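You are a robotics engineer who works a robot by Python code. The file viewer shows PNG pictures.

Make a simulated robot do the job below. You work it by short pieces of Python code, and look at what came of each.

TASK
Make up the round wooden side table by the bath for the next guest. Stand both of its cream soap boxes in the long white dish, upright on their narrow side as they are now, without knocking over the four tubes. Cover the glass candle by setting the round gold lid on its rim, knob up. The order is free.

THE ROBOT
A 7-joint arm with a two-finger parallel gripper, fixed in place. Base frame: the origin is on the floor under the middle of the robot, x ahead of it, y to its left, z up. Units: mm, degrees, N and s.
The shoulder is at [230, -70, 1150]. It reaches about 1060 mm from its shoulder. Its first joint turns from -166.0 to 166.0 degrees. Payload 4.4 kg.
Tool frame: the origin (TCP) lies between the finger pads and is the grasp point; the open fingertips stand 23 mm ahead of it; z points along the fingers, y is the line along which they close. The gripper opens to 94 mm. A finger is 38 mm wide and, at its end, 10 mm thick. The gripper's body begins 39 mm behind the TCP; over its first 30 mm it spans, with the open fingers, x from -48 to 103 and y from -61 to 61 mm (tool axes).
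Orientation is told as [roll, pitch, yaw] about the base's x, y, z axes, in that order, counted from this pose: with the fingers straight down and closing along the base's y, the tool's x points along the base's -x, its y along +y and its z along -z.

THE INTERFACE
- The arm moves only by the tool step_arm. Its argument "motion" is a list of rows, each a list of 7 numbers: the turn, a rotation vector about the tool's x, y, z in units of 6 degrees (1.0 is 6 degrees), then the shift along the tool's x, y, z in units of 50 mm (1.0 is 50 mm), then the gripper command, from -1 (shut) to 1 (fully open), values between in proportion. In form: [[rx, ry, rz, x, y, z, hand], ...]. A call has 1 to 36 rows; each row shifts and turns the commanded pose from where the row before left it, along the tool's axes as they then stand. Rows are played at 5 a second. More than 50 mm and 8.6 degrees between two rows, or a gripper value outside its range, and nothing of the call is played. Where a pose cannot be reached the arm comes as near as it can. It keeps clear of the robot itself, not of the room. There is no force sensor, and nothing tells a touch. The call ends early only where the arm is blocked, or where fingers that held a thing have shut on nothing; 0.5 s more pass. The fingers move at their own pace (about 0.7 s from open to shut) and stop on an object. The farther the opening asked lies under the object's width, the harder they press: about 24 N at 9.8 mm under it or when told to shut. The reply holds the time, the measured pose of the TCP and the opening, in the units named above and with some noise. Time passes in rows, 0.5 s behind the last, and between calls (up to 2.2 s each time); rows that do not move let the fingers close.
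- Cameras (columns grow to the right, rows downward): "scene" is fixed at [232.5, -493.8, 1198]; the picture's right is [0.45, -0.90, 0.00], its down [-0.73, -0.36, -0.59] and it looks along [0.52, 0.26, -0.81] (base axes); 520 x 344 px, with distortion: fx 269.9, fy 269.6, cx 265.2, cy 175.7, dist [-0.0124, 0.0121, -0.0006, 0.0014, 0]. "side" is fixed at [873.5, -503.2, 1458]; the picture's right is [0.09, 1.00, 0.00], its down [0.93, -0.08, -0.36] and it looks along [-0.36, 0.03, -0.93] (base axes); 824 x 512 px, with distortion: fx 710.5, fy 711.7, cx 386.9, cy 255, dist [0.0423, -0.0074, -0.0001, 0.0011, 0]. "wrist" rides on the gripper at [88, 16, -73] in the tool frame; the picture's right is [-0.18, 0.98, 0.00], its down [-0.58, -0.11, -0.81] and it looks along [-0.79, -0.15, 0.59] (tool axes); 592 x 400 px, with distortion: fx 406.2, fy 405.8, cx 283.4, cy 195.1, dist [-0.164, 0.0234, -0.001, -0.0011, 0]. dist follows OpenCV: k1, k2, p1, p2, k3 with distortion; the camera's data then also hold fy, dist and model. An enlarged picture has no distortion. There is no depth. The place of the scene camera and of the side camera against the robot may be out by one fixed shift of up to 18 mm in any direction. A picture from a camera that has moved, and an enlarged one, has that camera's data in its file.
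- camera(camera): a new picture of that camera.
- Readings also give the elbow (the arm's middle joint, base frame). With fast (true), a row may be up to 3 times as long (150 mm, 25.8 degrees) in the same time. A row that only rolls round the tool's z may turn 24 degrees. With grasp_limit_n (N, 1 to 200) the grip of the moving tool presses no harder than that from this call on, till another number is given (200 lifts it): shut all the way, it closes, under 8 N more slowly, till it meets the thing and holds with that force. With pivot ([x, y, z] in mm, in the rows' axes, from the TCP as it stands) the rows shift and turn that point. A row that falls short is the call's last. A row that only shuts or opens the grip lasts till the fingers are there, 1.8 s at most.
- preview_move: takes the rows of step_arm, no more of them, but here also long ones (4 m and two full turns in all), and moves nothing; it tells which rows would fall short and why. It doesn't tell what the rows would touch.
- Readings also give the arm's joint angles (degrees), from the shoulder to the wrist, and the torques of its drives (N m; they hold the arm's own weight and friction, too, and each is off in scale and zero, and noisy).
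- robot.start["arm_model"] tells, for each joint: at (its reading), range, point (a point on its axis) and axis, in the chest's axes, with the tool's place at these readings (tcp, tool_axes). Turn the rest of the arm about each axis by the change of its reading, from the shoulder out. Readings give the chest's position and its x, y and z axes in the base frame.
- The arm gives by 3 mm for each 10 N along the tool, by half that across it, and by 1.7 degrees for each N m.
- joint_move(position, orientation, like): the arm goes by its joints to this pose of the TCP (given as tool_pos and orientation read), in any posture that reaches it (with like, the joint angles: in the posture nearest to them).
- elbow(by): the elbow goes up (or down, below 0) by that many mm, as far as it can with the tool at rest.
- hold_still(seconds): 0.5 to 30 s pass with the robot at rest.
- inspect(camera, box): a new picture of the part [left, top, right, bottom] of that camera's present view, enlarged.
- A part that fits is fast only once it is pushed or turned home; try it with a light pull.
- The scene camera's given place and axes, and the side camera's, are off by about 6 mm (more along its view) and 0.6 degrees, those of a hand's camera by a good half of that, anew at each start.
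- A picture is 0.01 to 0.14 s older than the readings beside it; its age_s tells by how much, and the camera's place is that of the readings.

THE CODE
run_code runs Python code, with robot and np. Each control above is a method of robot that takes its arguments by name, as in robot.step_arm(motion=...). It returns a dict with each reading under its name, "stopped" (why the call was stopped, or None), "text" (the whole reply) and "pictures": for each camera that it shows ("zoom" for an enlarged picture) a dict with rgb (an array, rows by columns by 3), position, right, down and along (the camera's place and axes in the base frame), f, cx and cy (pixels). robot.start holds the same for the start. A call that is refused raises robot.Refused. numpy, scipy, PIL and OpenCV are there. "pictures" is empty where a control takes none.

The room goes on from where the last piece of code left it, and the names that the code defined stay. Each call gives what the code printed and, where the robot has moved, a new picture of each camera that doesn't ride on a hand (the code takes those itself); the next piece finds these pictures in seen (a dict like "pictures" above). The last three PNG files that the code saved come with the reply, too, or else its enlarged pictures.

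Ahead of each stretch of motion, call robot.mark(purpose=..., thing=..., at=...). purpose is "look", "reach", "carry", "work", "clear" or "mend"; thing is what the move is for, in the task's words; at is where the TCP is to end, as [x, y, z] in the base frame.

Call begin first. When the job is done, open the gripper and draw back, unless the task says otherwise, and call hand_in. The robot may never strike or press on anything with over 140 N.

Request:
begin()

```text
The code runs in /workdir/runs/start0.
time_s: 0.0
tool_pos: [547.2, 67.9, 765.3]
orientation: [0.0, 0.0, -0.1]
opening: 93.9
joint angles: [-23.0, 59.1, 0.7, 137.3, 2.0, -16.5, 21.4]
joint torques: [0.59, -36.45, 2.11, 3.31, -0.02, 0.01, 0.1]
elbow: [616.8, 96.7, 1352.6]
chest position: [231.8, 0.5, 1149.8]
chest axes: [[1.0, 0.0002, -0.0014], [-0.0002, 1.0, -0.0001], [0.0014, 0.0001, 1.0]]
at 0 s; pictures: scene, side
```

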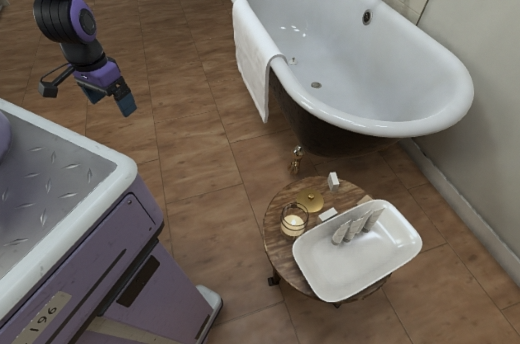

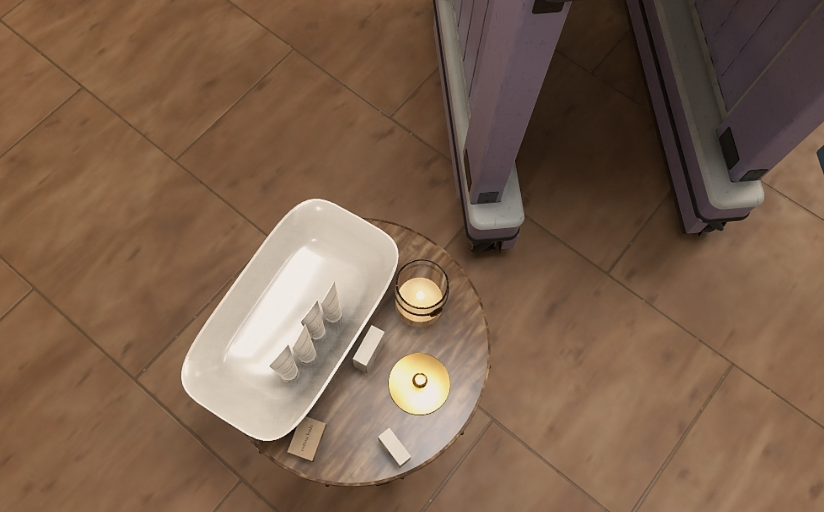

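```python
from PIL import Image
import cv2, json
print(robot.start.keys())
print(robot.start['arm_model'])
for k,p in robot.start['pictures'].items():
    print(k,{a:b for a,b in p.items() if a!='rgb'})
z1=robot.inspect(camera='side',box=[170,180,510,500])
z2=robot.inspect(camera='scene',box=[250,150,440,320])
for z in (z1,z2):
    print(z['text'])
    for k,p in z['pictures'].items():
        print(k,p['rgb'].shape,{a:b for a,b in p.items() if a!='rgb'})
```

```text
dict_keys(['stopped', 'text', 'time_s', 'tool_pos', 'orientation', 'opening', 'joint angles', 'joint torques', 'elbow', 'chest position', 'chest axes', 'pictures', 'arm_model'])
{'at': [-23.02, 59.14, 0.65, 137.34, 2.0, -16.51, 21.43], 'range': [[-164.0, 164.0], [-84.0, 118.0], [-147.0, 147.0], [2.0, 147.0], [-164.0, 164.0], [-115.0, 115.0], [-172.0, 172.0]], 'point': [[-1.4, -70.1, -159.4], [-1.6, -70.1, 0.6], [108.9, -23.2, 72.5], [386.2, 95.3, 204.4], [388.2, 97.6, 65.7], [314.3, 68.4, -204.1], [314.4, 68.4, -274.1]], 'axis': [[0.0014, 0.0001, -1.0], [-0.3911, 0.9203, -0.0004], [0.7894, 0.3357, 0.514], [-0.3965, 0.918, 0.0094], [-0.2629, -0.1038, -0.9592], [-0.3655, 0.9308, -0.0005], [0.0017, 0.0001, -1.0]], 'slides': [False, False, False, False, False, False, False], 'tcp': [314.6, 68.4, -381.1], 'tool_axes': [[-1.0, -0.0002, -0.0017], [-0.0002, 1.0, 0.0001], [0.0017, 0.0001, -1.0]]}
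scene {'position': array([ 232.5, -493.8, 1198. ]), 'right': array([ 0.4452, -0.8954,  0.    ]), 'down': array([-0.726 , -0.361 , -0.5853]), 'along': array([ 0.5241,  0.2606, -0.8108]), 'f': 269.9, 'cx': 265.2, 'cy': 175.7, 'fy': 269.6, 'dist': array([-0.0124,  0.0121, -0.0006,  0.0014,  0.    ]), 'model': 'radial', 'age_s': 0.032}
wrist {'position': array([459.9,  85.4, 838. ]), 'right': array([0.1848, 0.9828, 0.0012]), 'down': array([ 0.5819, -0.1104,  0.8057]), 'along': array([ 0.792 , -0.1483, -0.5923]), 'f': 406.2, 'cx': 283.4, 'cy': 195.1, 'fy': 405.8, 'dist': array([-0.164 ,  0.0234, -0.001 , -0.0011,  0.    ]), 'model': 'radial', 'age_s': 0.015}
side {'position': array([ 873.5, -503.2, 1458. ]), 'right': array([0.0852, 0.9964, 0.    ]), 'down': array([ 0.9305, -0.0796, -0.3575]), 'along': array([-0.3562,  0.0305, -0.9339]), 'f': 710.5, 'cx': 386.9, 'cy': 255.0, 'fy': 711.7, 'dist': array([ 0.0423, -0.0074, -0.0001,  0.0011,  0.    ]), 'model': 'radial', 'age_s': 0.031}
1.61 times; it has an f, cx and cy of its own
zoom (511, 824, 3) {'position': array([ 873.5, -503.2, 1458. ]), 'right': array([0.0852, 0.9964, 0.    ]), 'down': array([ 0.9305, -0.0796, -0.3575]), 'along': array([-0.3562,  0.0305, -0.9339]), 'f': 1141.1, 'cx': 486.9, 'cy': 120.0, 'age_s': 0.031}
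2.03 times; it has an f, cx and cy of its own
zoom (347, 520, 3) {'position': array([ 232.5, -493.8, 1198. ]), 'right': array([ 0.4452, -0.8954,  0.    ]), 'down': array([-0.726 , -0.361 , -0.5853]), 'along': array([ 0.5241,  0.2606, -0.8108]), 'f': 548.0, 'cx': 97.9, 'cy': 52.2, 'age_s': 0.032}
at 0 s; pictures: 002_zoom.png, 003_zoom.png
```

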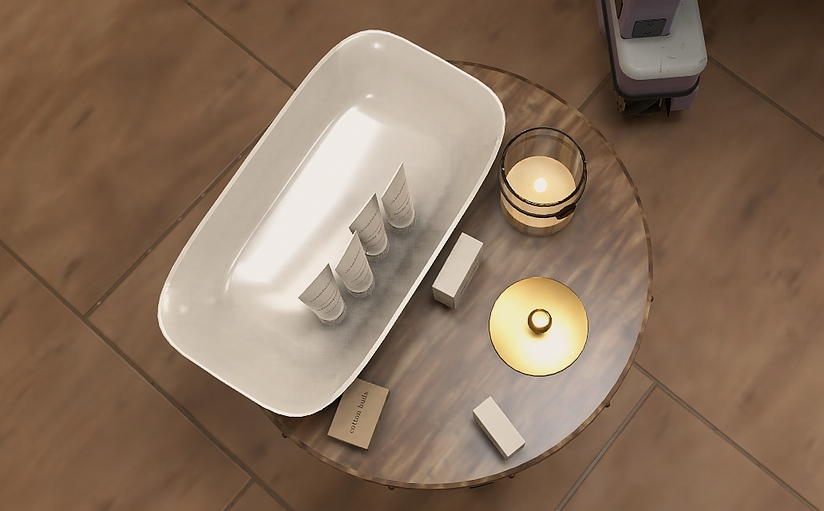

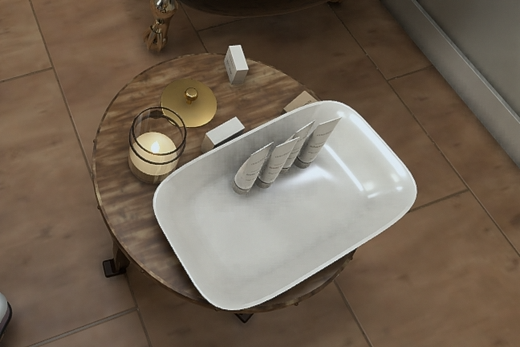

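```python
Z={}
def zoom(name,cam,box):
    z=robot.inspect(camera=cam,box=box)
    p=z['pictures']['zoom']; Z[name]=p
    print(name,z['text'],p['rgb'].shape,p['f'],p['cx'],p['cy'])
    return p
Z['sideA']=z1['pictures']['zoom'];Z['sceneA']=z2['pictures']['zoom']
zoom('side_candle','side',[350,250,490,335])
zoom('side_lid','side',[335,320,475,420])
zoom('side_b2','side',[280,400,430,485])
```

```text
side_candle 5.89 times; it has an f, cx and cy of its own (511, 824, 3) 4186.3 217.3 34.8
side_lid 5.13 times; it has an f, cx and cy of its own (511, 824, 3) 3645.6 319.2 -332.6
side_b2 5.50 times; it has an f, cx and cy of its own (511, 824, 3) 3911.2 587.5 -771.5
at 0 s; pictures: 004_zoom.png, 005_zoom.png, 006_zoom.png
```

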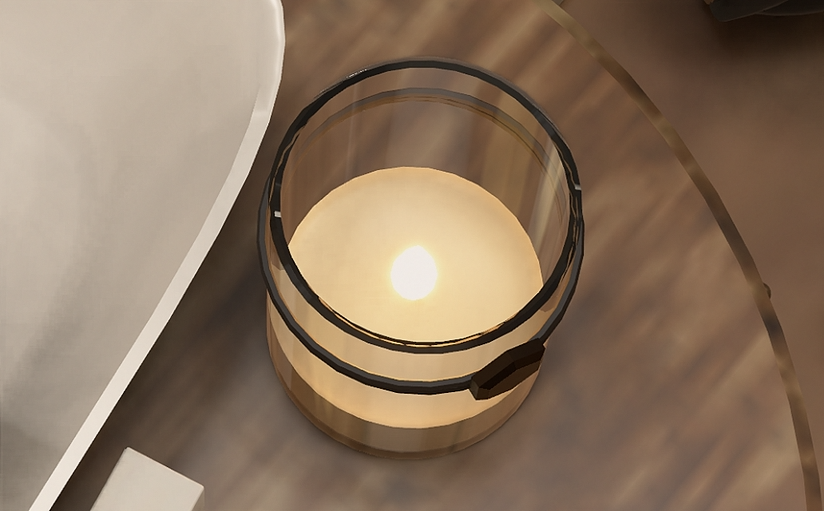

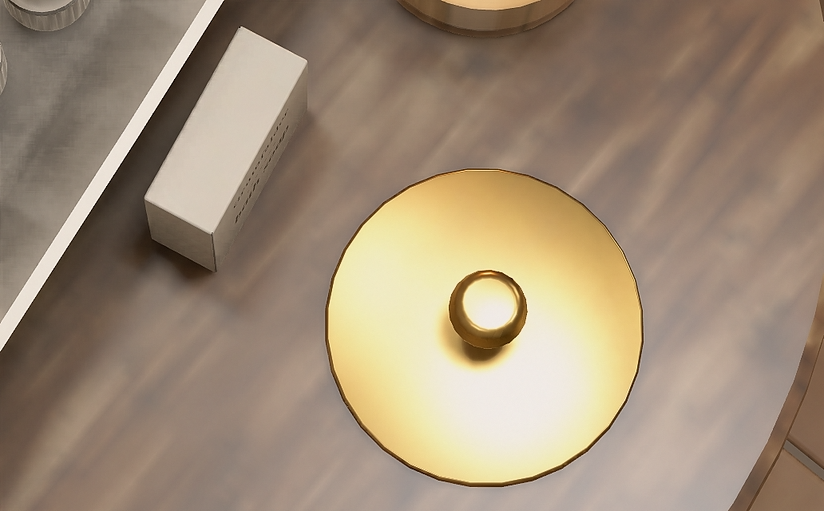

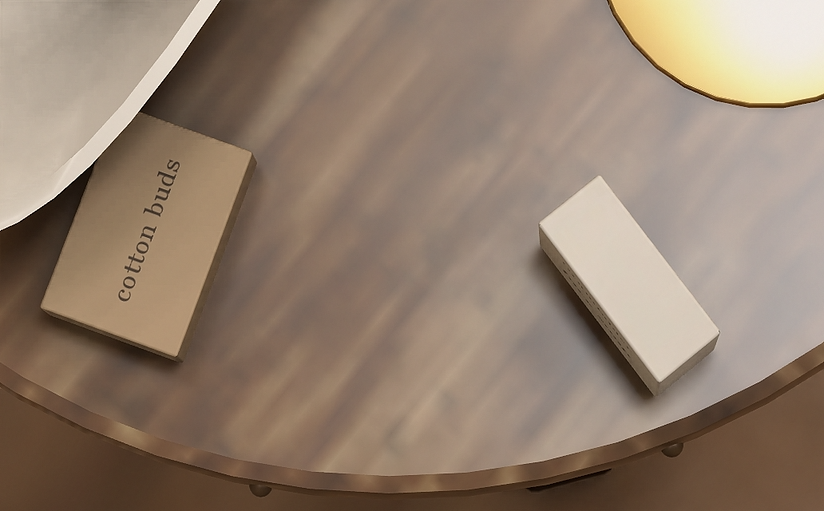

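```python
zoom('scene_candle','scene',[262,185,348,242])
zoom('scene_b2','scene',[290,165,376,222])
zoom('scene_dish','scene',[285,190,430,310])
```

```text
scene_candle 6.04 times; it has an f, cx and cy of its own (347, 520, 3) 1631.3 19.4 -55.7
scene_b2 6.04 times; it has an f, cx and cy of its own (347, 520, 3) 1629.8 -149.6 65.2
scene_dish 2.88 times; it has an f, cx and cy of its own (347, 520, 3) 776.1 -5.7 -41.3
at 0 s; pictures: 007_zoom.png, 008_zoom.png, 009_zoom.png
```

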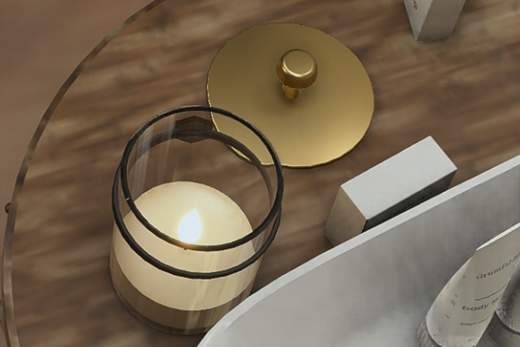

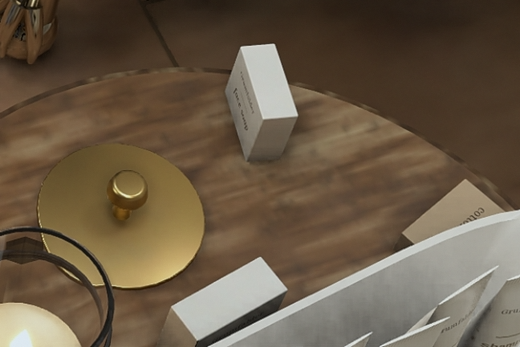

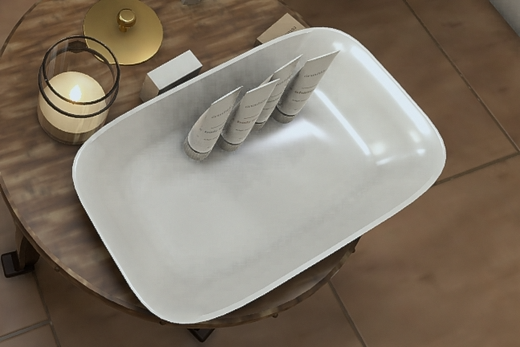

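```python
np.set_printoptions(precision=1,suppress=True)
def ray(p,u,v):
    if 'dist' in p:
        K=np.array([[p['f'],0,p['cx']],[0,p.get('fy',p['f']),p['cy']],[0,0,1]])
        x,y=cv2.undistortPointsIter(np.array([[[u,v]]],float),K,np.array(p['dist']),None,None,(3,100,1e-9))[0,0]
    else:
        x,y=(u-p['cx'])/p['f'],(v-p['cy'])/p['f']
    d=p['along']+x*p['right']+y*p['down']
    return np.array(p['position'],float),d/np.linalg.norm(d)
def tri(*rays):
    A=np.zeros((3,3));b=np.zeros(3)
    for o,d in rays:
        M=np.eye(3)-np.outer(d,d);A+=M;b+=M@o
    X=np.linalg.solve(A,b)
    return X,np.array([np.linalg.norm(np.cross(X-o,d)) for o,d in rays])
def onz(p,u,v,z):
    o,d=ray(p,u,v);return o+d*(z-o[2])/d[2]
def proj(p,X):
    X=np.atleast_2d(X)-p['position']
    x=X@p['right']/(X@p['along']);y=X@p['down']/(X@p['along'])
    if 'dist' in p:
        k1,k2,p1,p2,k3=p['dist'];r2=x*x+y*y;s=1+k1*r2+k2*r2*r2+k3*r2**3
        x,y=x*s+2*p1*x*y+p2*(r2+2*x*x),y*s+p1*(r2+2*y*y)+2*p2*x*y
    return np.stack([p['cx']+p['f']*x,p['cy']+p.get('fy',p['f'])*y],1)
B1=[];B2=[]
for a,b in [((307,61),(340,187)),((241,27),(366,221)),((145,198),(457,169)),((213,234),(430,136))]:
    X,e=tri(ray(Z['side_lid'],*a),ray(Z['scene_candle'],*b));B1.append(X);print('b1',X,e)
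for a,b in [((600,176),(263,119)),((540,224),(298,117)),((659,382),(274,44)),((719,332),(241,46))]:
    X,e=tri(ray(Z['side_b2'],*a),ray(Z['scene_b2'],*b));B2.append(X);print('b2',X,e)
B1=np.array(B1);B2=np.array(B2)
for B in (B1,B2):
    print(B.mean(0),[round(np.linalg.norm(B[i]-B[(i+1)%4]),1) for i in range(4)],np.degrees(np.arctan2(*((B[2]+B[3]-B[0]-B[1])[1::-1]))))
print('knob top',tri(ray(Z['side_lid'],489,302),ray(Z['scene_candle'],297,62)))
print('knob',tri(ray(Z['side_lid'],488,309),ray(Z['scene_candle'],296.5,69)))
print('lid c',tri(ray(Z['side_lid'],484.5,327),ray(Z['scene_candle'],290.5,95)))
print('rim c',tri(ray(Z['side_candle'],427,205),ray(Z['scene_candle'],202,178)))
print('flame',tri(ray(Z['side_candle'],414,272),ray(Z['scene_candle'],190,228)))
```

```text
b1 [ 622.  -477.4  503.5] [7.5 7.5]
b1 [ 611.  -494.4  502.9] [7.6 7.6]
b1 [ 655.9 -523.8  503.7] [7.2 7.2]
b1 [ 667.1 -506.6  504.1] [7.1 7.1]
b2 [ 750.4 -482.4  496.5] [7.2 7.2]
b2 [ 760.4 -498.   495.6] [6.9 6.9]
b2 [ 799.2 -472.6  496.9] [7.2 7.2]
b2 [ 789.1 -457.4  498.1] [7.3 7.3]
[ 639.  -500.6  503.6] [np.float64(20.2), np.float64(53.7), np.float64(20.5), np.float64(53.7)] -33.05970797579686
[ 774.8 -477.6  496.8] [np.float64(18.5), np.float64(46.4), np.float64(18.3), np.float64(46.1)] 33.09346561254167
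knob top (array([ 687.9, -433.6,  488.4]), array([8.2, 8.2]))
knob (array([ 688.4, -433.9,  481.2]), array([7.9, 7.9]))
lid c (array([ 688.4, -434.1,  455.4]), array([7.6, 7.6]))
rim c (array([ 572.5, -422.3,  550.7]), array([7.1, 7.1]))
flame (array([ 572.3, -422.1,  500.3]), array([8., 8.]))
at 0 s; pictures: none, as the robot has not moved
```

```python
w=robot.camera(camera='wrist');W0=w['pictures']['wrist'];print(w['text'])
Image.fromarray(W0['rgb']).resize((1184,800),Image.LANCZOS).save('w0.png')
p=zoom('side_dish','side',[175,190,410,450]);Image.fromarray(p['rgb']).resize((1648,1022),Image.LANCZOS).save('sd.png')
p=zoom('scene_hand','scene',[20,0,170,125]);Image.fromarray(p['rgb']).resize((1040,694),Image.LANCZOS).save('sh.png')
```

```text
taken
side_dish 1.97 times; it has an f, cx and cy of its own (511, 824, 3) 1402.2 597.5 128.0
scene_hand 2.76 times; it has an f, cx and cy of its own (347, 520, 3) 744.9 731.8 486.9
at 0 s; pictures: w0.png, sd.png, sh.png
```

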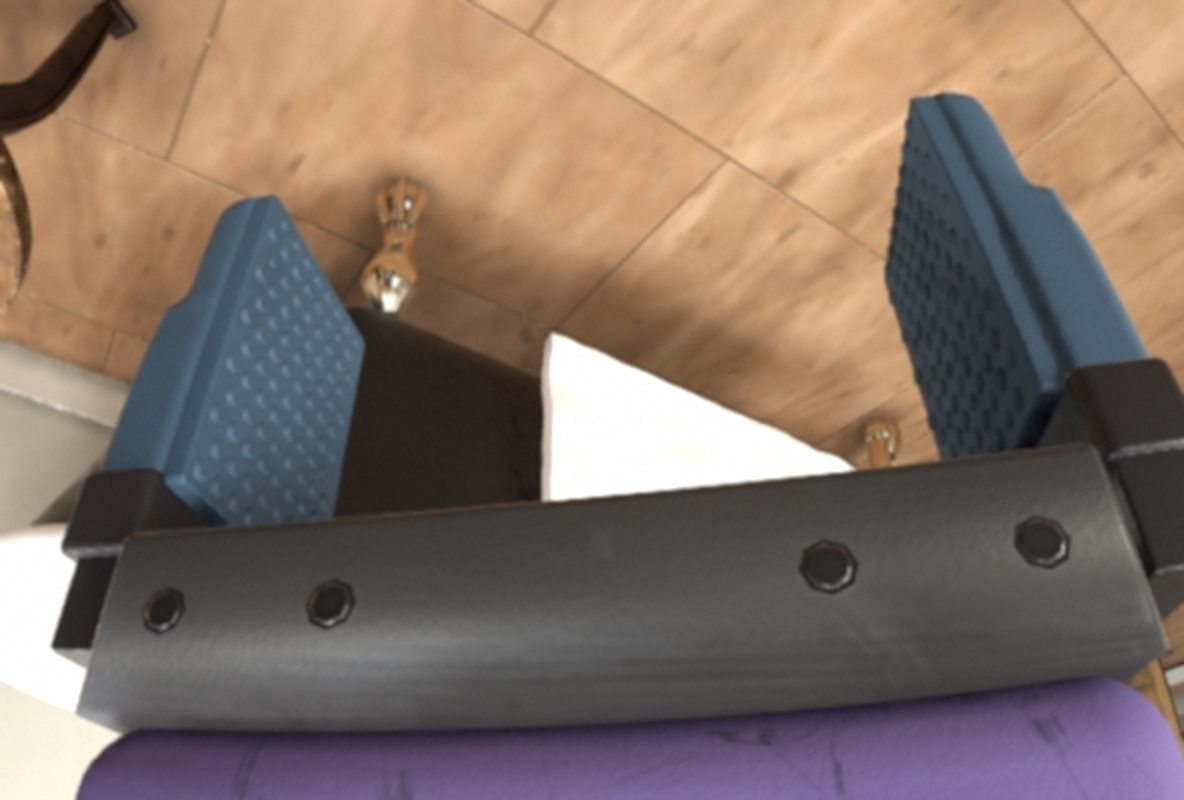

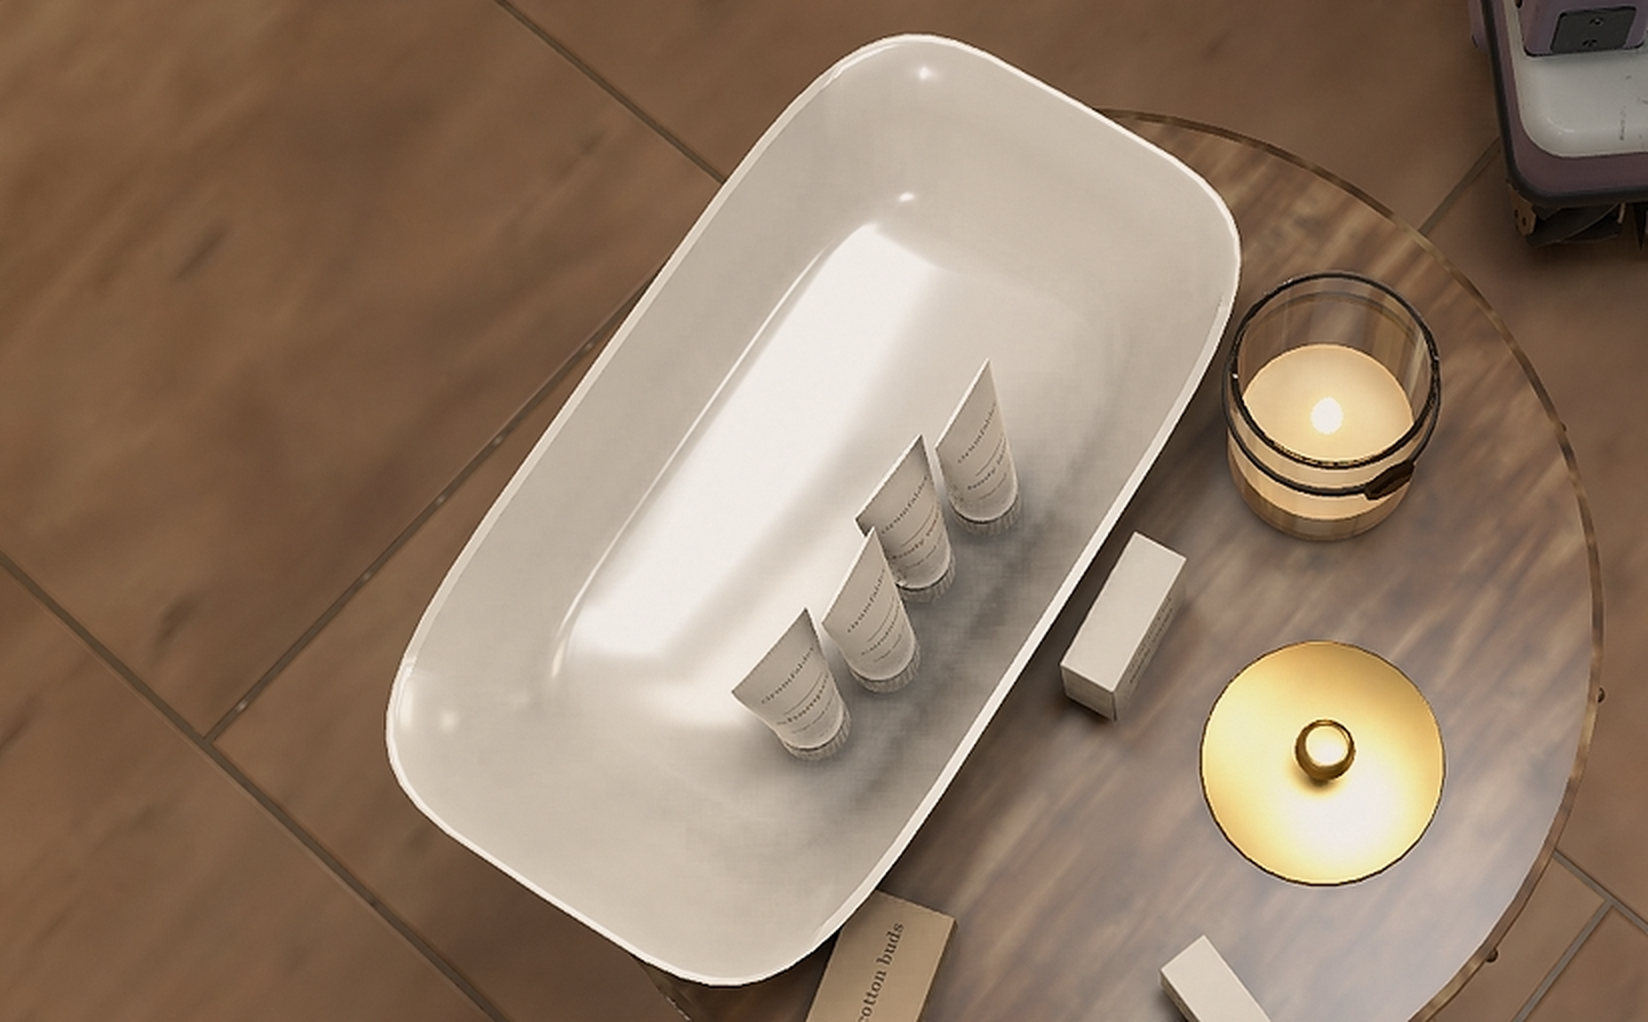

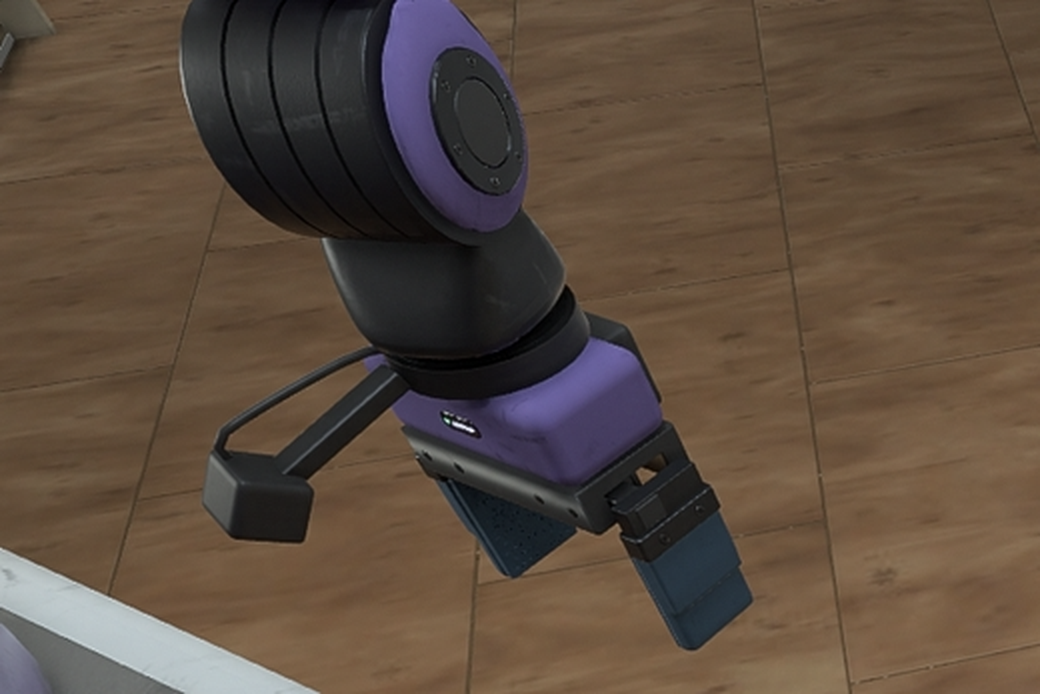

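```python
def sv(p,name,s=2):
    a=p['rgb'];Image.fromarray(a).resize((a.shape[1]*s,a.shape[0]*s),Image.LANCZOS).save(name)
sv(zoom('scene_tubes','scene',[315,192,401,249]),'a.png')
sv(zoom('side_tubes','side',[240,275,390,390]),'b.png',1)
sv(Z['scene_dish'],'c.png')
```

```text
scene_tubes 6.03 times; it has an f, cx and cy of its own (347, 520, 3) 1628.2 -300.3 -97.8
side_tubes 4.46 times; it has an f, cx and cy of its own (511, 824, 3) 3167.1 732.0 -88.9
at 0 s; pictures: a.png, b.png, c.png
```

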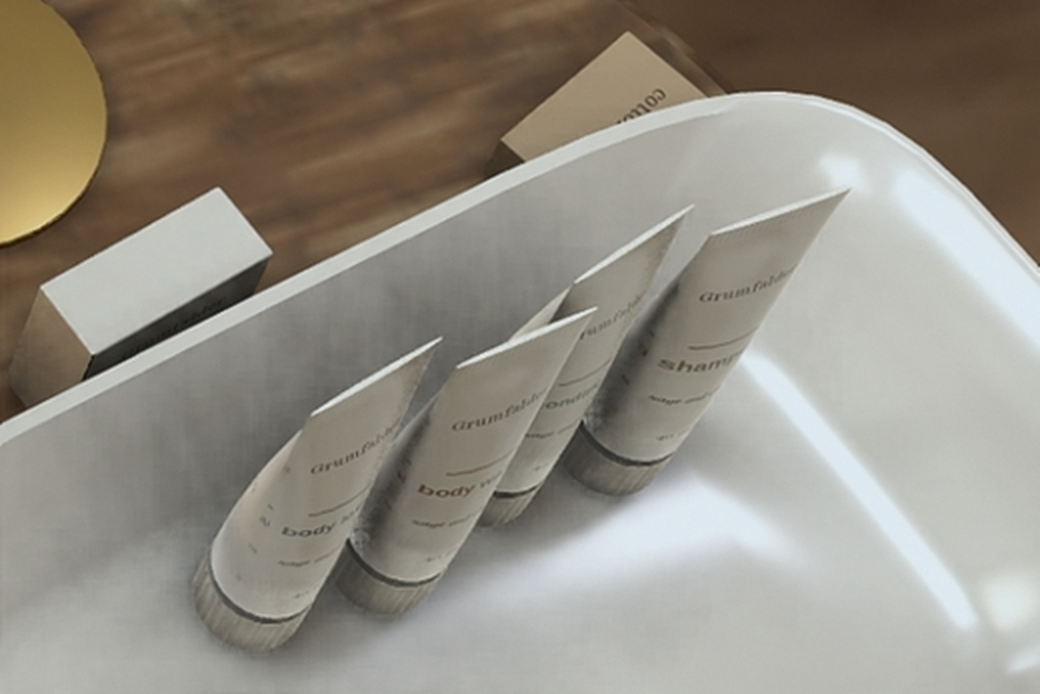

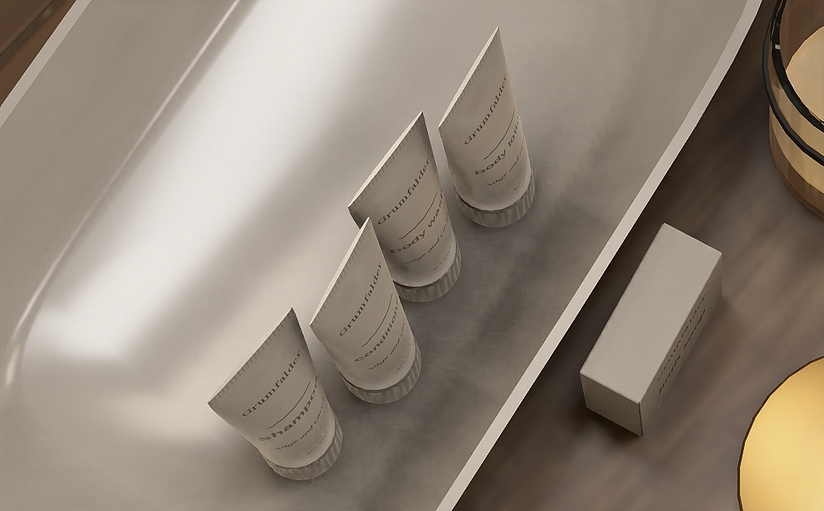

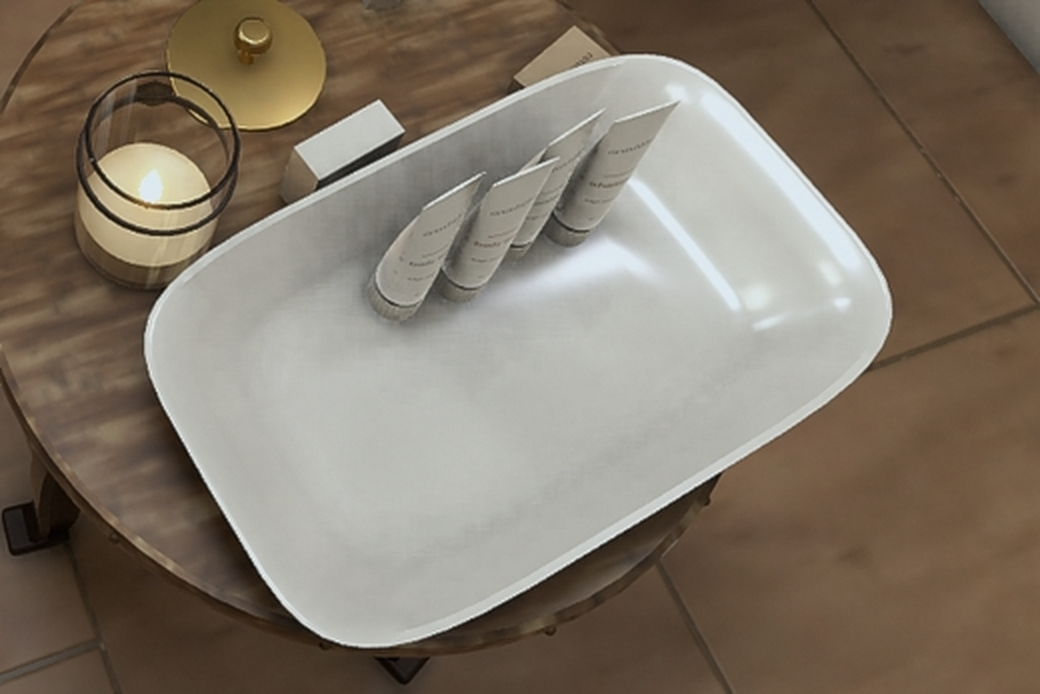

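```python
from scipy.spatial.transform import Rotation as Rot
from scipy.optimize import least_squares
OBS=[] # (point name, picture name, u, v)
def add(n,*l):
    for pn,u,v in l: OBS.append((n,pn,u,v))
for i,(a,b) in enumerate([((307,61),(340,187)),((241,27),(366,221)),((145,198),(457,169)),((213,234),(430,136))]):
    add(f'b1_{i}',('side_lid',*a),('scene_candle',*b))
for i,(a,b) in enumerate([((600,176),(263,119)),((540,224),(298,117)),((659,382),(274,44)),((719,332),(241,46))]):
    add(f'b2_{i}',('side_b2',*a),('scene_b2',*b))
for i,(a,b) in enumerate([((499,27),(312,414)),((439,126),(441,338)),((423,111),(457,367)),((348,207),(597,308)),((369,217),(574,281)),((310,324),(694,205)),((292,308),(711,234)),((208,403),(851,189))]):
    add(f't_{i}',('side_tubes',*a),('scene_tubes',b[0]/2-.25,b[1]/2-.25))
add('knob',('side_lid',488,309),('scene_candle',296.5,69))
add('lid',('side_lid',484.5,327),('scene_candle',290.5,94))
add('rim',('side_candle',427,204),('scene_candle',202,176))
add('cb0',('side_b2',253,152),('scene_tubes',250,69.5))
add('cb1',('side_b2',179,358),('scene_tubes',313.5,15.5))
add('cap0',('side_tubes',496,190),('scene_tubes',122,300))
add('cap3',('side_tubes',303,443),('scene_tubes',306,224))
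def corr(p,c):
    q=dict(p);R=Rot.from_rotvec(np.radians(c[3:])).as_matrix()
    A=np.stack([p['right'],p['down'],p['along']],1)
    q['position']=p['position']+A@c[:3];A2=A@R
    q['right'],q['down'],q['along']=A2.T
    return q
def cam_of(pn): return pn.split('_')[0].rstrip('A')
def getcam(pn,x):
    c=cam_of(pn)
    if c=='w': return corr(Z[pn],x[12:18])
    q=corr(Z[pn],x[0:6] if c=='side' else x[6:12]);q['position']=q['position']+x[18:21];return q
SIG=np.array([3.5,3.5,7,.35,.35,.35]*2+[2,2,3,.2,.2,.2]+[8,8,8])
def BA(extra=None):
    names=sorted({o[0] for o in OBS})
    X0=[tri(*[ray(Z[o[1]],o[2],o[3]) for o in OBS if o[0]==n])[0] for n in names]
    def f(x):
        P=dict(zip(names,x[21:].reshape(-1,3)));cams={pn:getcam(pn,x) for pn in {o[1] for o in OBS}}
        r=[x[:21]/SIG]
        for n,pn,u,v in OBS:
            s=4 if n[:3] in('cap','rim','lid','kno') else 1.2
            r.append((proj(cams[pn],P[n])[0]-[u,v])/s)
        tz=np.array([P[f't_{i}'][2] for i in range(8)]);r.append((tz-tz.mean())/.7)
        for b in('b1','b2'):
            tz=np.array([P[f'{b}_{i}'][2] for i in range(4)]);r.append((tz-tz.mean())/.2)
        if extra: r+=extra(x,P)
        return np.concatenate(r)
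    s=least_squares(f,np.r_[np.zeros(21),np.ravel(X0)])
    return s.x[:21],dict(zip(names,s.x[21:].reshape(-1,3))),s
xc,P,s=BA();print(xc,s.cost)
for n in P: print(n,P[n])
def ortho(p,z,x0=420,x1=860,y0=-790,y1=-330,k=2):
    xs=np.arange(x0,x1,1/k);ys=np.arange(y0,y1,1/k)
    G=np.stack(np.meshgrid(xs,ys,indexing='ij'),-1).reshape(-1,2)
    uv=proj(p,np.c_[G,np.full(len(G),z)]).reshape(len(xs),len(ys),2).astype(np.float32)
    return cv2.remap(p['rgb'],uv[...,0],uv[...,1],cv2.INTER_CUBIC)
for i,z in enumerate((510,525)):
    a=ortho(getcam('sideA',xc),z);b=ortho(getcam('scene_dish',xc),z)
    Image.fromarray(np.stack([a[...,0],b[...,1],b[...,1]],-1)).save(f'o{i}.png')
```

```text
[ 1.4 -0.7 -2.2  0.1  0.4  0.1  1.5  0.7  1.6 -0.2  0.3 -0.3 -0.   0.
  0.   0.   0.   0.   0.   0.   0. ] 5.52980949007608
b1_0 [ 621.4 -477.1  504.9]
b1_1 [ 610.4 -494.1  504.9]
b1_2 [ 655.1 -523.4  504.9]
b1_3 [ 666.3 -506.2  504.9]
b2_0 [ 749.8 -482.2  497.1]
b2_1 [ 759.8 -497.7  497. ]
b2_2 [ 798.7 -472.6  497.1]
b2_3 [ 788.7 -457.2  497.1]
cap0 [ 585.3 -546.9  471. ]
cap3 [ 662.1 -613.1  470.8]
cb0 [ 733.2 -566.9  471.7]
cb1 [ 780.8 -587.9  470.8]
knob [ 688.  -433.9  481.4]
lid [ 688.1 -433.8  456.4]
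rim [ 572.2 -421.7  552.6]
t_0 [ 571.4 -537.9  590.5]
t_1 [ 599.8 -556.7  590.4]
t_2 [ 594.9 -561.2  590.4]
t_3 [ 621.3 -583.8  590.1]
t_4 [ 625.  -577.9  590.4]
t_5 [ 654.3 -596.   590.2]
t_6 [ 649.3 -600.8  590.1]
t_7 [ 674.  -625.1  589.7]
at 0 s; pictures: o0.png, o1.png
```

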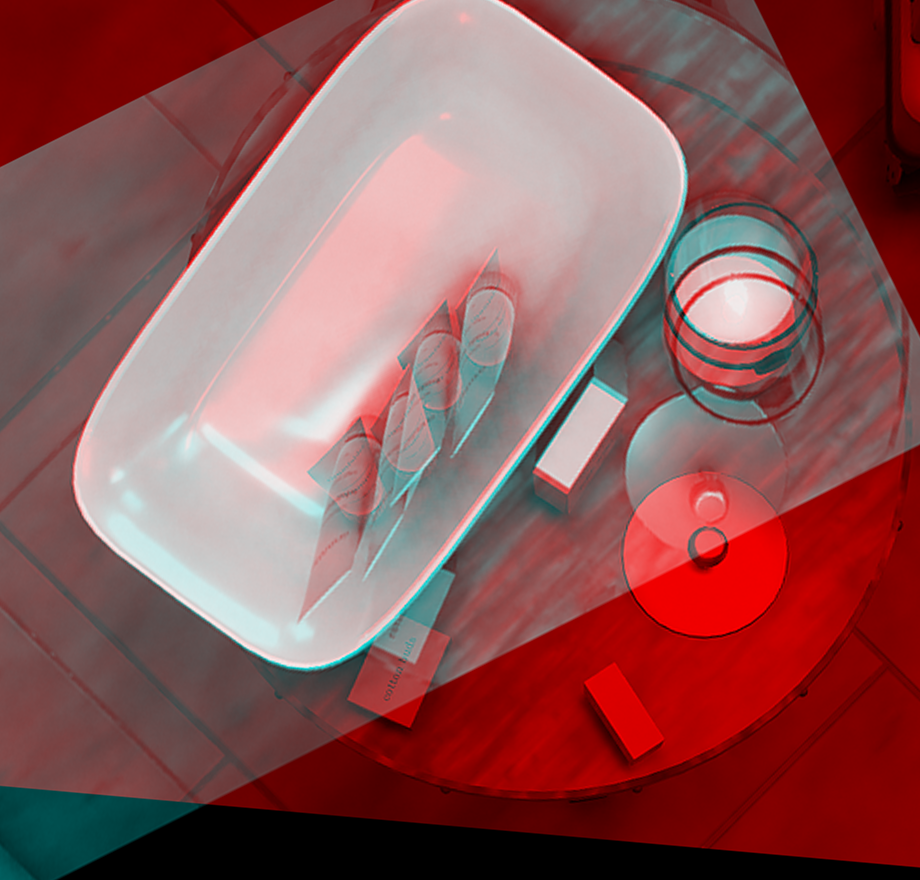

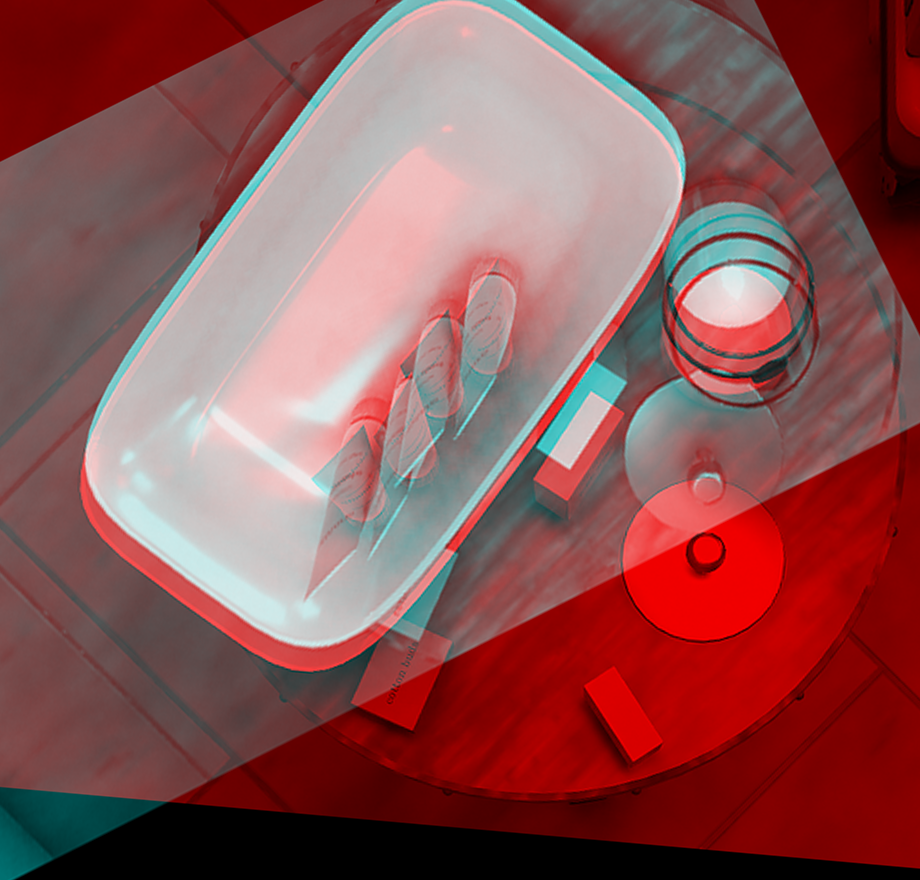

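```python
def below(p,u,v,X):
    o,d=ray(p,u,v);t=((X[:2]-o[:2])@d[:2])/(d[:2]@d[:2]);Y=o+t*d;return Y[2],np.linalg.norm(Y[:2]-X[:2])
print(below(getcam('side_lid',xc),216,271,P['b1_3']),below(getcam('scene_b2',xc),247,161,P['b2_0']),below(getcam('scene_b2',xc),281,157,P['b2_1']),below(getcam('scene_candle',xc),324,229,P['b1_0']))
# dish outline
p=getcam('side_dish',xc);a=p['rgb'].astype(int)
m=((a[...,2]>150)&(a[...,0]-a[...,2]<50)).astype(np.uint8)
n,lab,st,_=cv2.connectedComponentsWithStats(m);m=(lab==1+np.argmax(st[1:,4])).astype(np.uint8)
c=max(cv2.findContours(m,cv2.RETR_EXTERNAL,cv2.CHAIN_APPROX_NONE)[0],key=len);h=cv2.convexHull(c)[:,0]
DH=h.copy()
pts=np.array([onz(p,u,v,510) for u,v in h]);rect=cv2.minAreaRect(pts[:,:2].astype(np.float32));print(rect)
DC=np.array(rect[0]);ang=np.radians(rect[2]-90 if rect[1][0]<rect[1][1] else rect[2])
L=np.array([np.cos(ang),np.sin(ang)]);L*=np.sign(L[0]);N=np.array([-L[1],L[0]]);print(L*100,N*100)
def ln(X): return np.array([(X[:2]-DC)@L,(X[:2]-DC)@N,X[2]])
for n in P: print(n,ln(P[n]))
def ortho2(p,z,k=2.5,l0=-190,l1=190,n0=-120,n1=200):
    ls=np.arange(l0,l1,1/k);ns=np.arange(n1,n0,-1/k)
    G=np.stack(np.meshgrid(ls,ns),-1).reshape(-1,2);G=DC+G[:,:1]*L+G[:,1:]*N
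    uv=proj(p,np.c_[G,np.full(len(G),z)]).reshape(len(ns),len(ls),2).astype(np.float32)
    im=cv2.remap(p['rgb'],uv[...,0],uv[...,1],cv2.INTER_CUBIC)
    im=np.clip((im.astype(float)-110)*2,0,255).astype(np.uint8)
    for l in range(-150,151,50):
        for n in range(-100,200,50):
            cv2.drawMarker(im,(int((l-l0)*k),int((n1-n)*k)),(255,0,0) if l or n else (0,0,255),0,8)
    return im
Image.fromarray(ortho2(getcam('side_dish',xc),459)).save('a.png')
Image.fromarray(ortho2(getcam('scene_dish',xc),459)).save('b.png')
```

```text
(np.float64(457.3513328952329), np.float64(0.10624576832574506)) (np.float64(456.3975239160692), np.float64(0.025236971878859482)) (np.float64(457.4762873354115), np.float64(0.1272909027011615)) (np.float64(459.3554443115254), np.float64(0.5724153889423655))
((582.8838500976562, -600.8461303710938), (190.33963012695312, 338.67462158203125), 53.75634002685547)
[ 80.7 -59.1] [59.1 80.7]
b1_0 [-42.  122.6 504.9]
b1_1 [-40.9 102.4 504.9]
b1_2 [ 12.5 105.2 504.9]
b1_3 [ 11.3 125.7 504.9]
b2_0 [ 64.5 194.4 497.1]
b2_1 [ 81.7 187.8 497. ]
b2_2 [ 98.2 231.1 497.1]
b2_3 [ 81.1 237.5 497.1]
cap0 [-29.9  44.9 471. ]
cap3 [ 71.2  37.  470.8]
cb0 [101.2 116.2 471.7]
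cb1 [151.9 127.5 470.8]
knob [-13.9 196.8 481.4]
lid [-13.9 197.  456.4]
rim [-114.5  138.2  552.6]
t_0 [-46.5  44.  590.5]
t_1 [-12.5  45.6 590.4]
t_2 [-13.8  39.  590.4]
t_3 [ 20.9  36.5 590.1]
t_4 [ 20.4  43.3 590.4]
t_5 [ 54.7  46.2 590.2]
t_6 [ 53.5  39.3 590.1]
t_7 [ 87.8  34.3 589.7]
at 0 s; pictures: a.png, b.png
```

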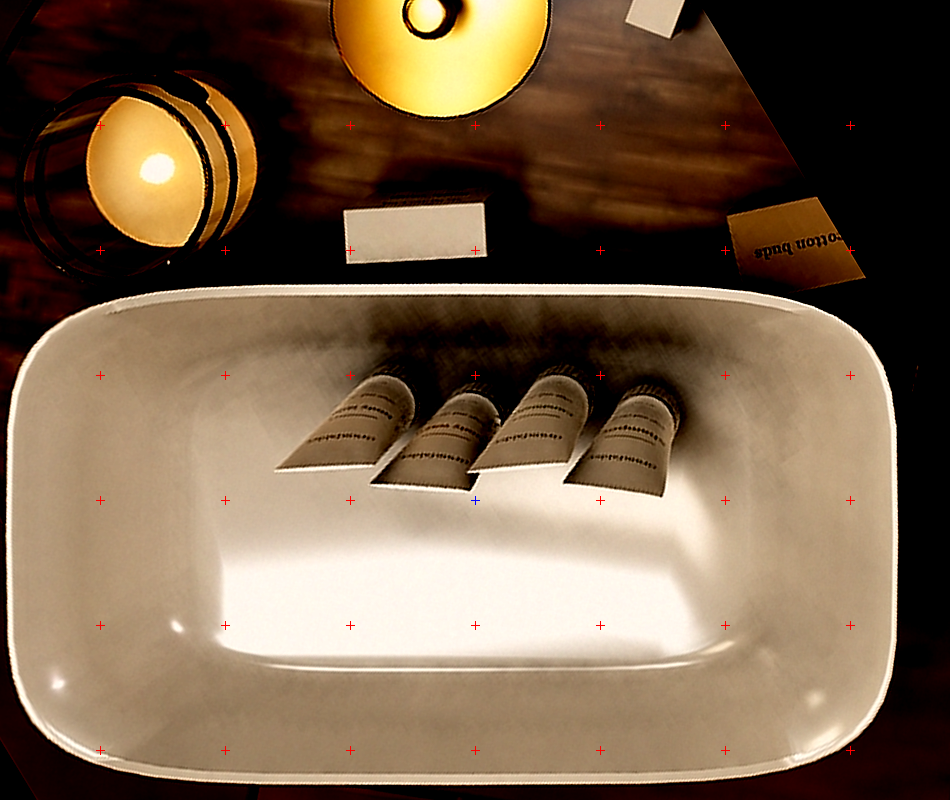

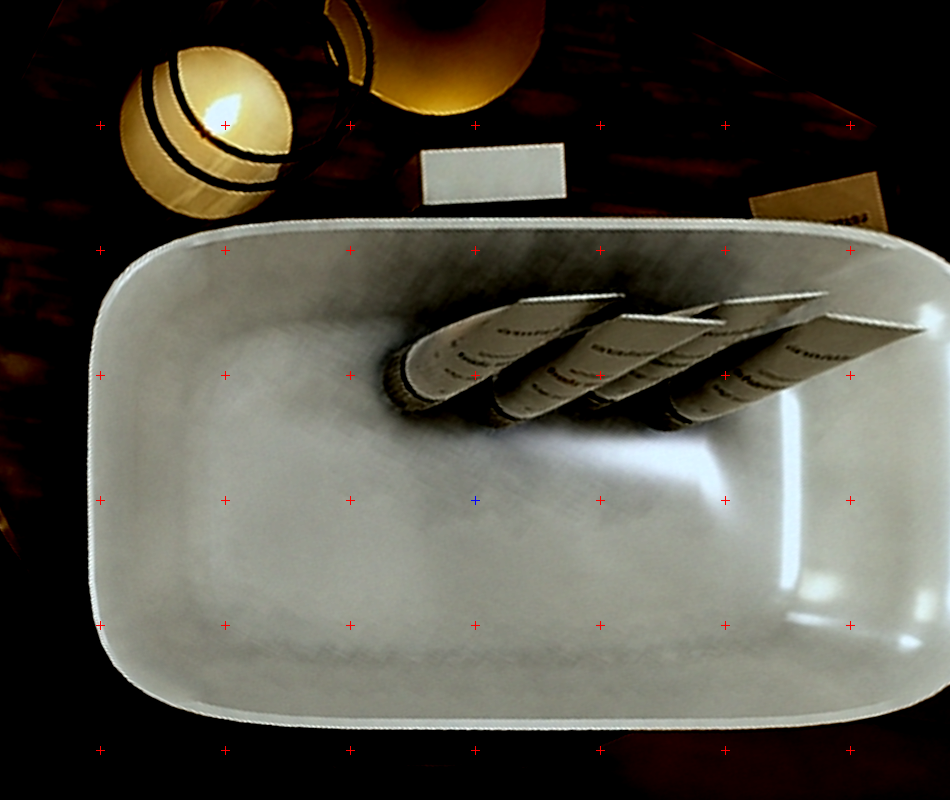

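```python
R0=np.diag([-1.,1,-1])
def Rof(o): return Rot.from_euler('xyz',o,degrees=True).as_matrix()@R0
def hand(mm): return float(np.clip(mm/47-1,-1,1))
CMD={'p':np.array(robot.start['tool_pos'],float),'R':Rof(robot.start['orientation']),'h':1.0}
def rows_for(poses):
    p,R=CMD['p'].copy(),CMD['R'].copy();rows=[]
    for q,Q,h in poses:
        rows.append([*(Rot.from_matrix(R.T@Q).as_rotvec(degrees=True)/6),*(R.T@(q-p)/50),h]);p,R=q,Q
    return [[float(v) for v in r] for r in rows]
def ease(t): return t*t*(3-2*t)
def yaw_of(R): return Rot.from_matrix(R@R0.T).as_euler('xyz',degrees=True)
def bez(C,t):
    C=np.array(C,float)
    while len(C)>1: C=C[:-1]*(1-t)+C[1:]*t
    return C[0]
def path(ctrl,yaw,mm,n,yw=(0,1),hw=(0,1)):
    o0=yaw_of(CMD['R']);o1=np.array([0,0,yaw]);h0=CMD['h'];h1=h0 if mm is None else hand(mm);out=[]
    for i in range(1,n+1):
        t=i/n;a=ease(np.clip((t-yw[0])/(yw[1]-yw[0]),0,1));b=np.clip((t-hw[0])/(hw[1]-hw[0]),0,1)
        out.append((bez([CMD['p'],*ctrl],ease(t)),Rof(o0+(o1-o0)*a),h0+(h1-h0)*b))
    return out
def go(poses,**k):
    r=robot.step_arm(motion=rows_for(poses),**k)
    CMD['p'],CMD['R'],CMD['h']=poses[-1]
    print(r['text']);print('stopped',r['stopped'],'cmd',CMD['p'],yaw_of(CMD['R']))
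    return r
ps=path([[690,-300,760],[757,-486,660],[757,-488,572]],33,54,22,hw=(.3,.7))
rw=np.array(rows_for(ps));print(np.linalg.norm(rw[:,3:6],axis=1).max()*50)
print(robot.preview_move(motion=rw.tolist()))
```

```text
53.72414785140967
{'stopped': None, 'text': 'every row is in reach', 'every row is in reach': '', 'pictures': {}}
at 0 s; pictures: scene, side
```

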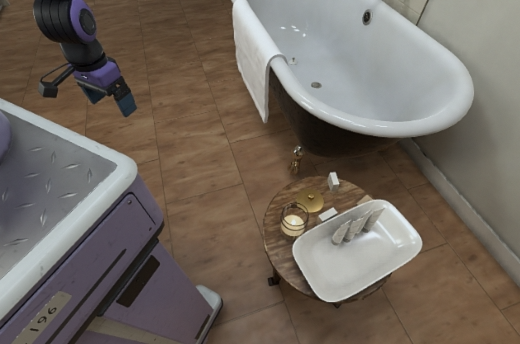

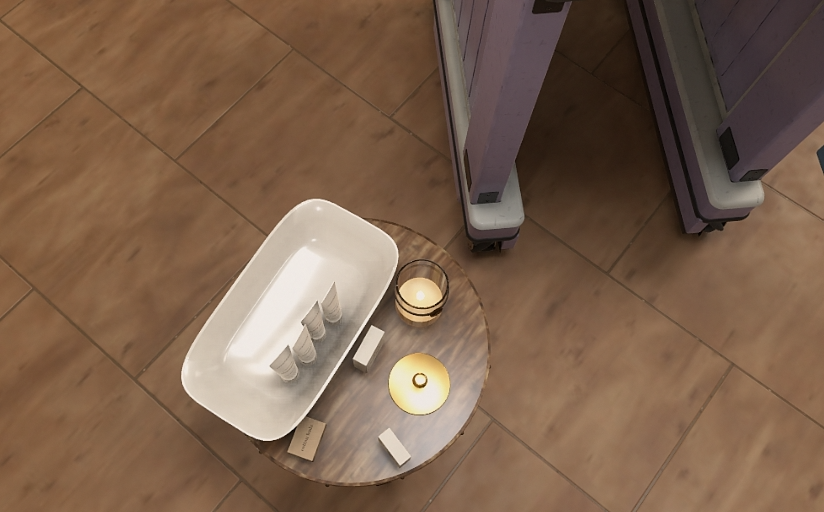

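```python
robot.mark(purpose='reach',thing='cream soap box (the smaller, free-standing one)',at=[774,-477,497])
ps=path([[680,-300,760],[750,-490,660],[757,-488,572]],33,54,25,hw=(.3,.7))
r=go(ps)
def wpic(name,f='w.png'):
    w=robot.camera(camera='wrist');Z[name]=w['pictures']['wrist'];sv(Z[name],f);print(Z[name]['position']);return Z[name]
wpic('w_1')
print(r['pictures'].keys())
sv(zoom('scene_h1','scene',[285,110,395,200]),'a.png')
sv(zoom('side_h1','side',[280,360,500,512]),'b.png',1)
R1=r
```

```text
time_s: 6.0
tool_pos: [757.7, -486.9, 575.7]
orientation: [0.1, 0.1, 33.0]
opening: 52.7
joint angles: [50.7, 91.2, 20.6, 67.5, -46.3, 29.3, -41.8]
joint torques: [0.45, -50.85, 9.15, -2.45, 0.11, 0.14, -0.04]
elbow: [535.0, -420.3, 1102.3]
joints allow a turn about the tool's z of: [280.0, -140.0]
chest position: [231.8, -1.5, 1149.1]
chest axes: [[1.0, 0.0, -0.0014], [0.0, 1.0, 0.0012], [0.0014, -0.0012, 1.0]]
stopped None cmd [ 757. -488.  572.] [ 0.  0. 33.]
[ 676.2 -520.9  647.6]
dict_keys([])
scene_h1 3.84 times; it has an f, cx and cy of its own (347, 520, 3) 1036.7 -27.5 252.8
side_h1 3.39 times; it has an f, cx and cy of its own (511, 824, 3) 2409.3 401.7 -354.6
at 6 s; pictures: scene, side, w.png, a.png, b.png
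```

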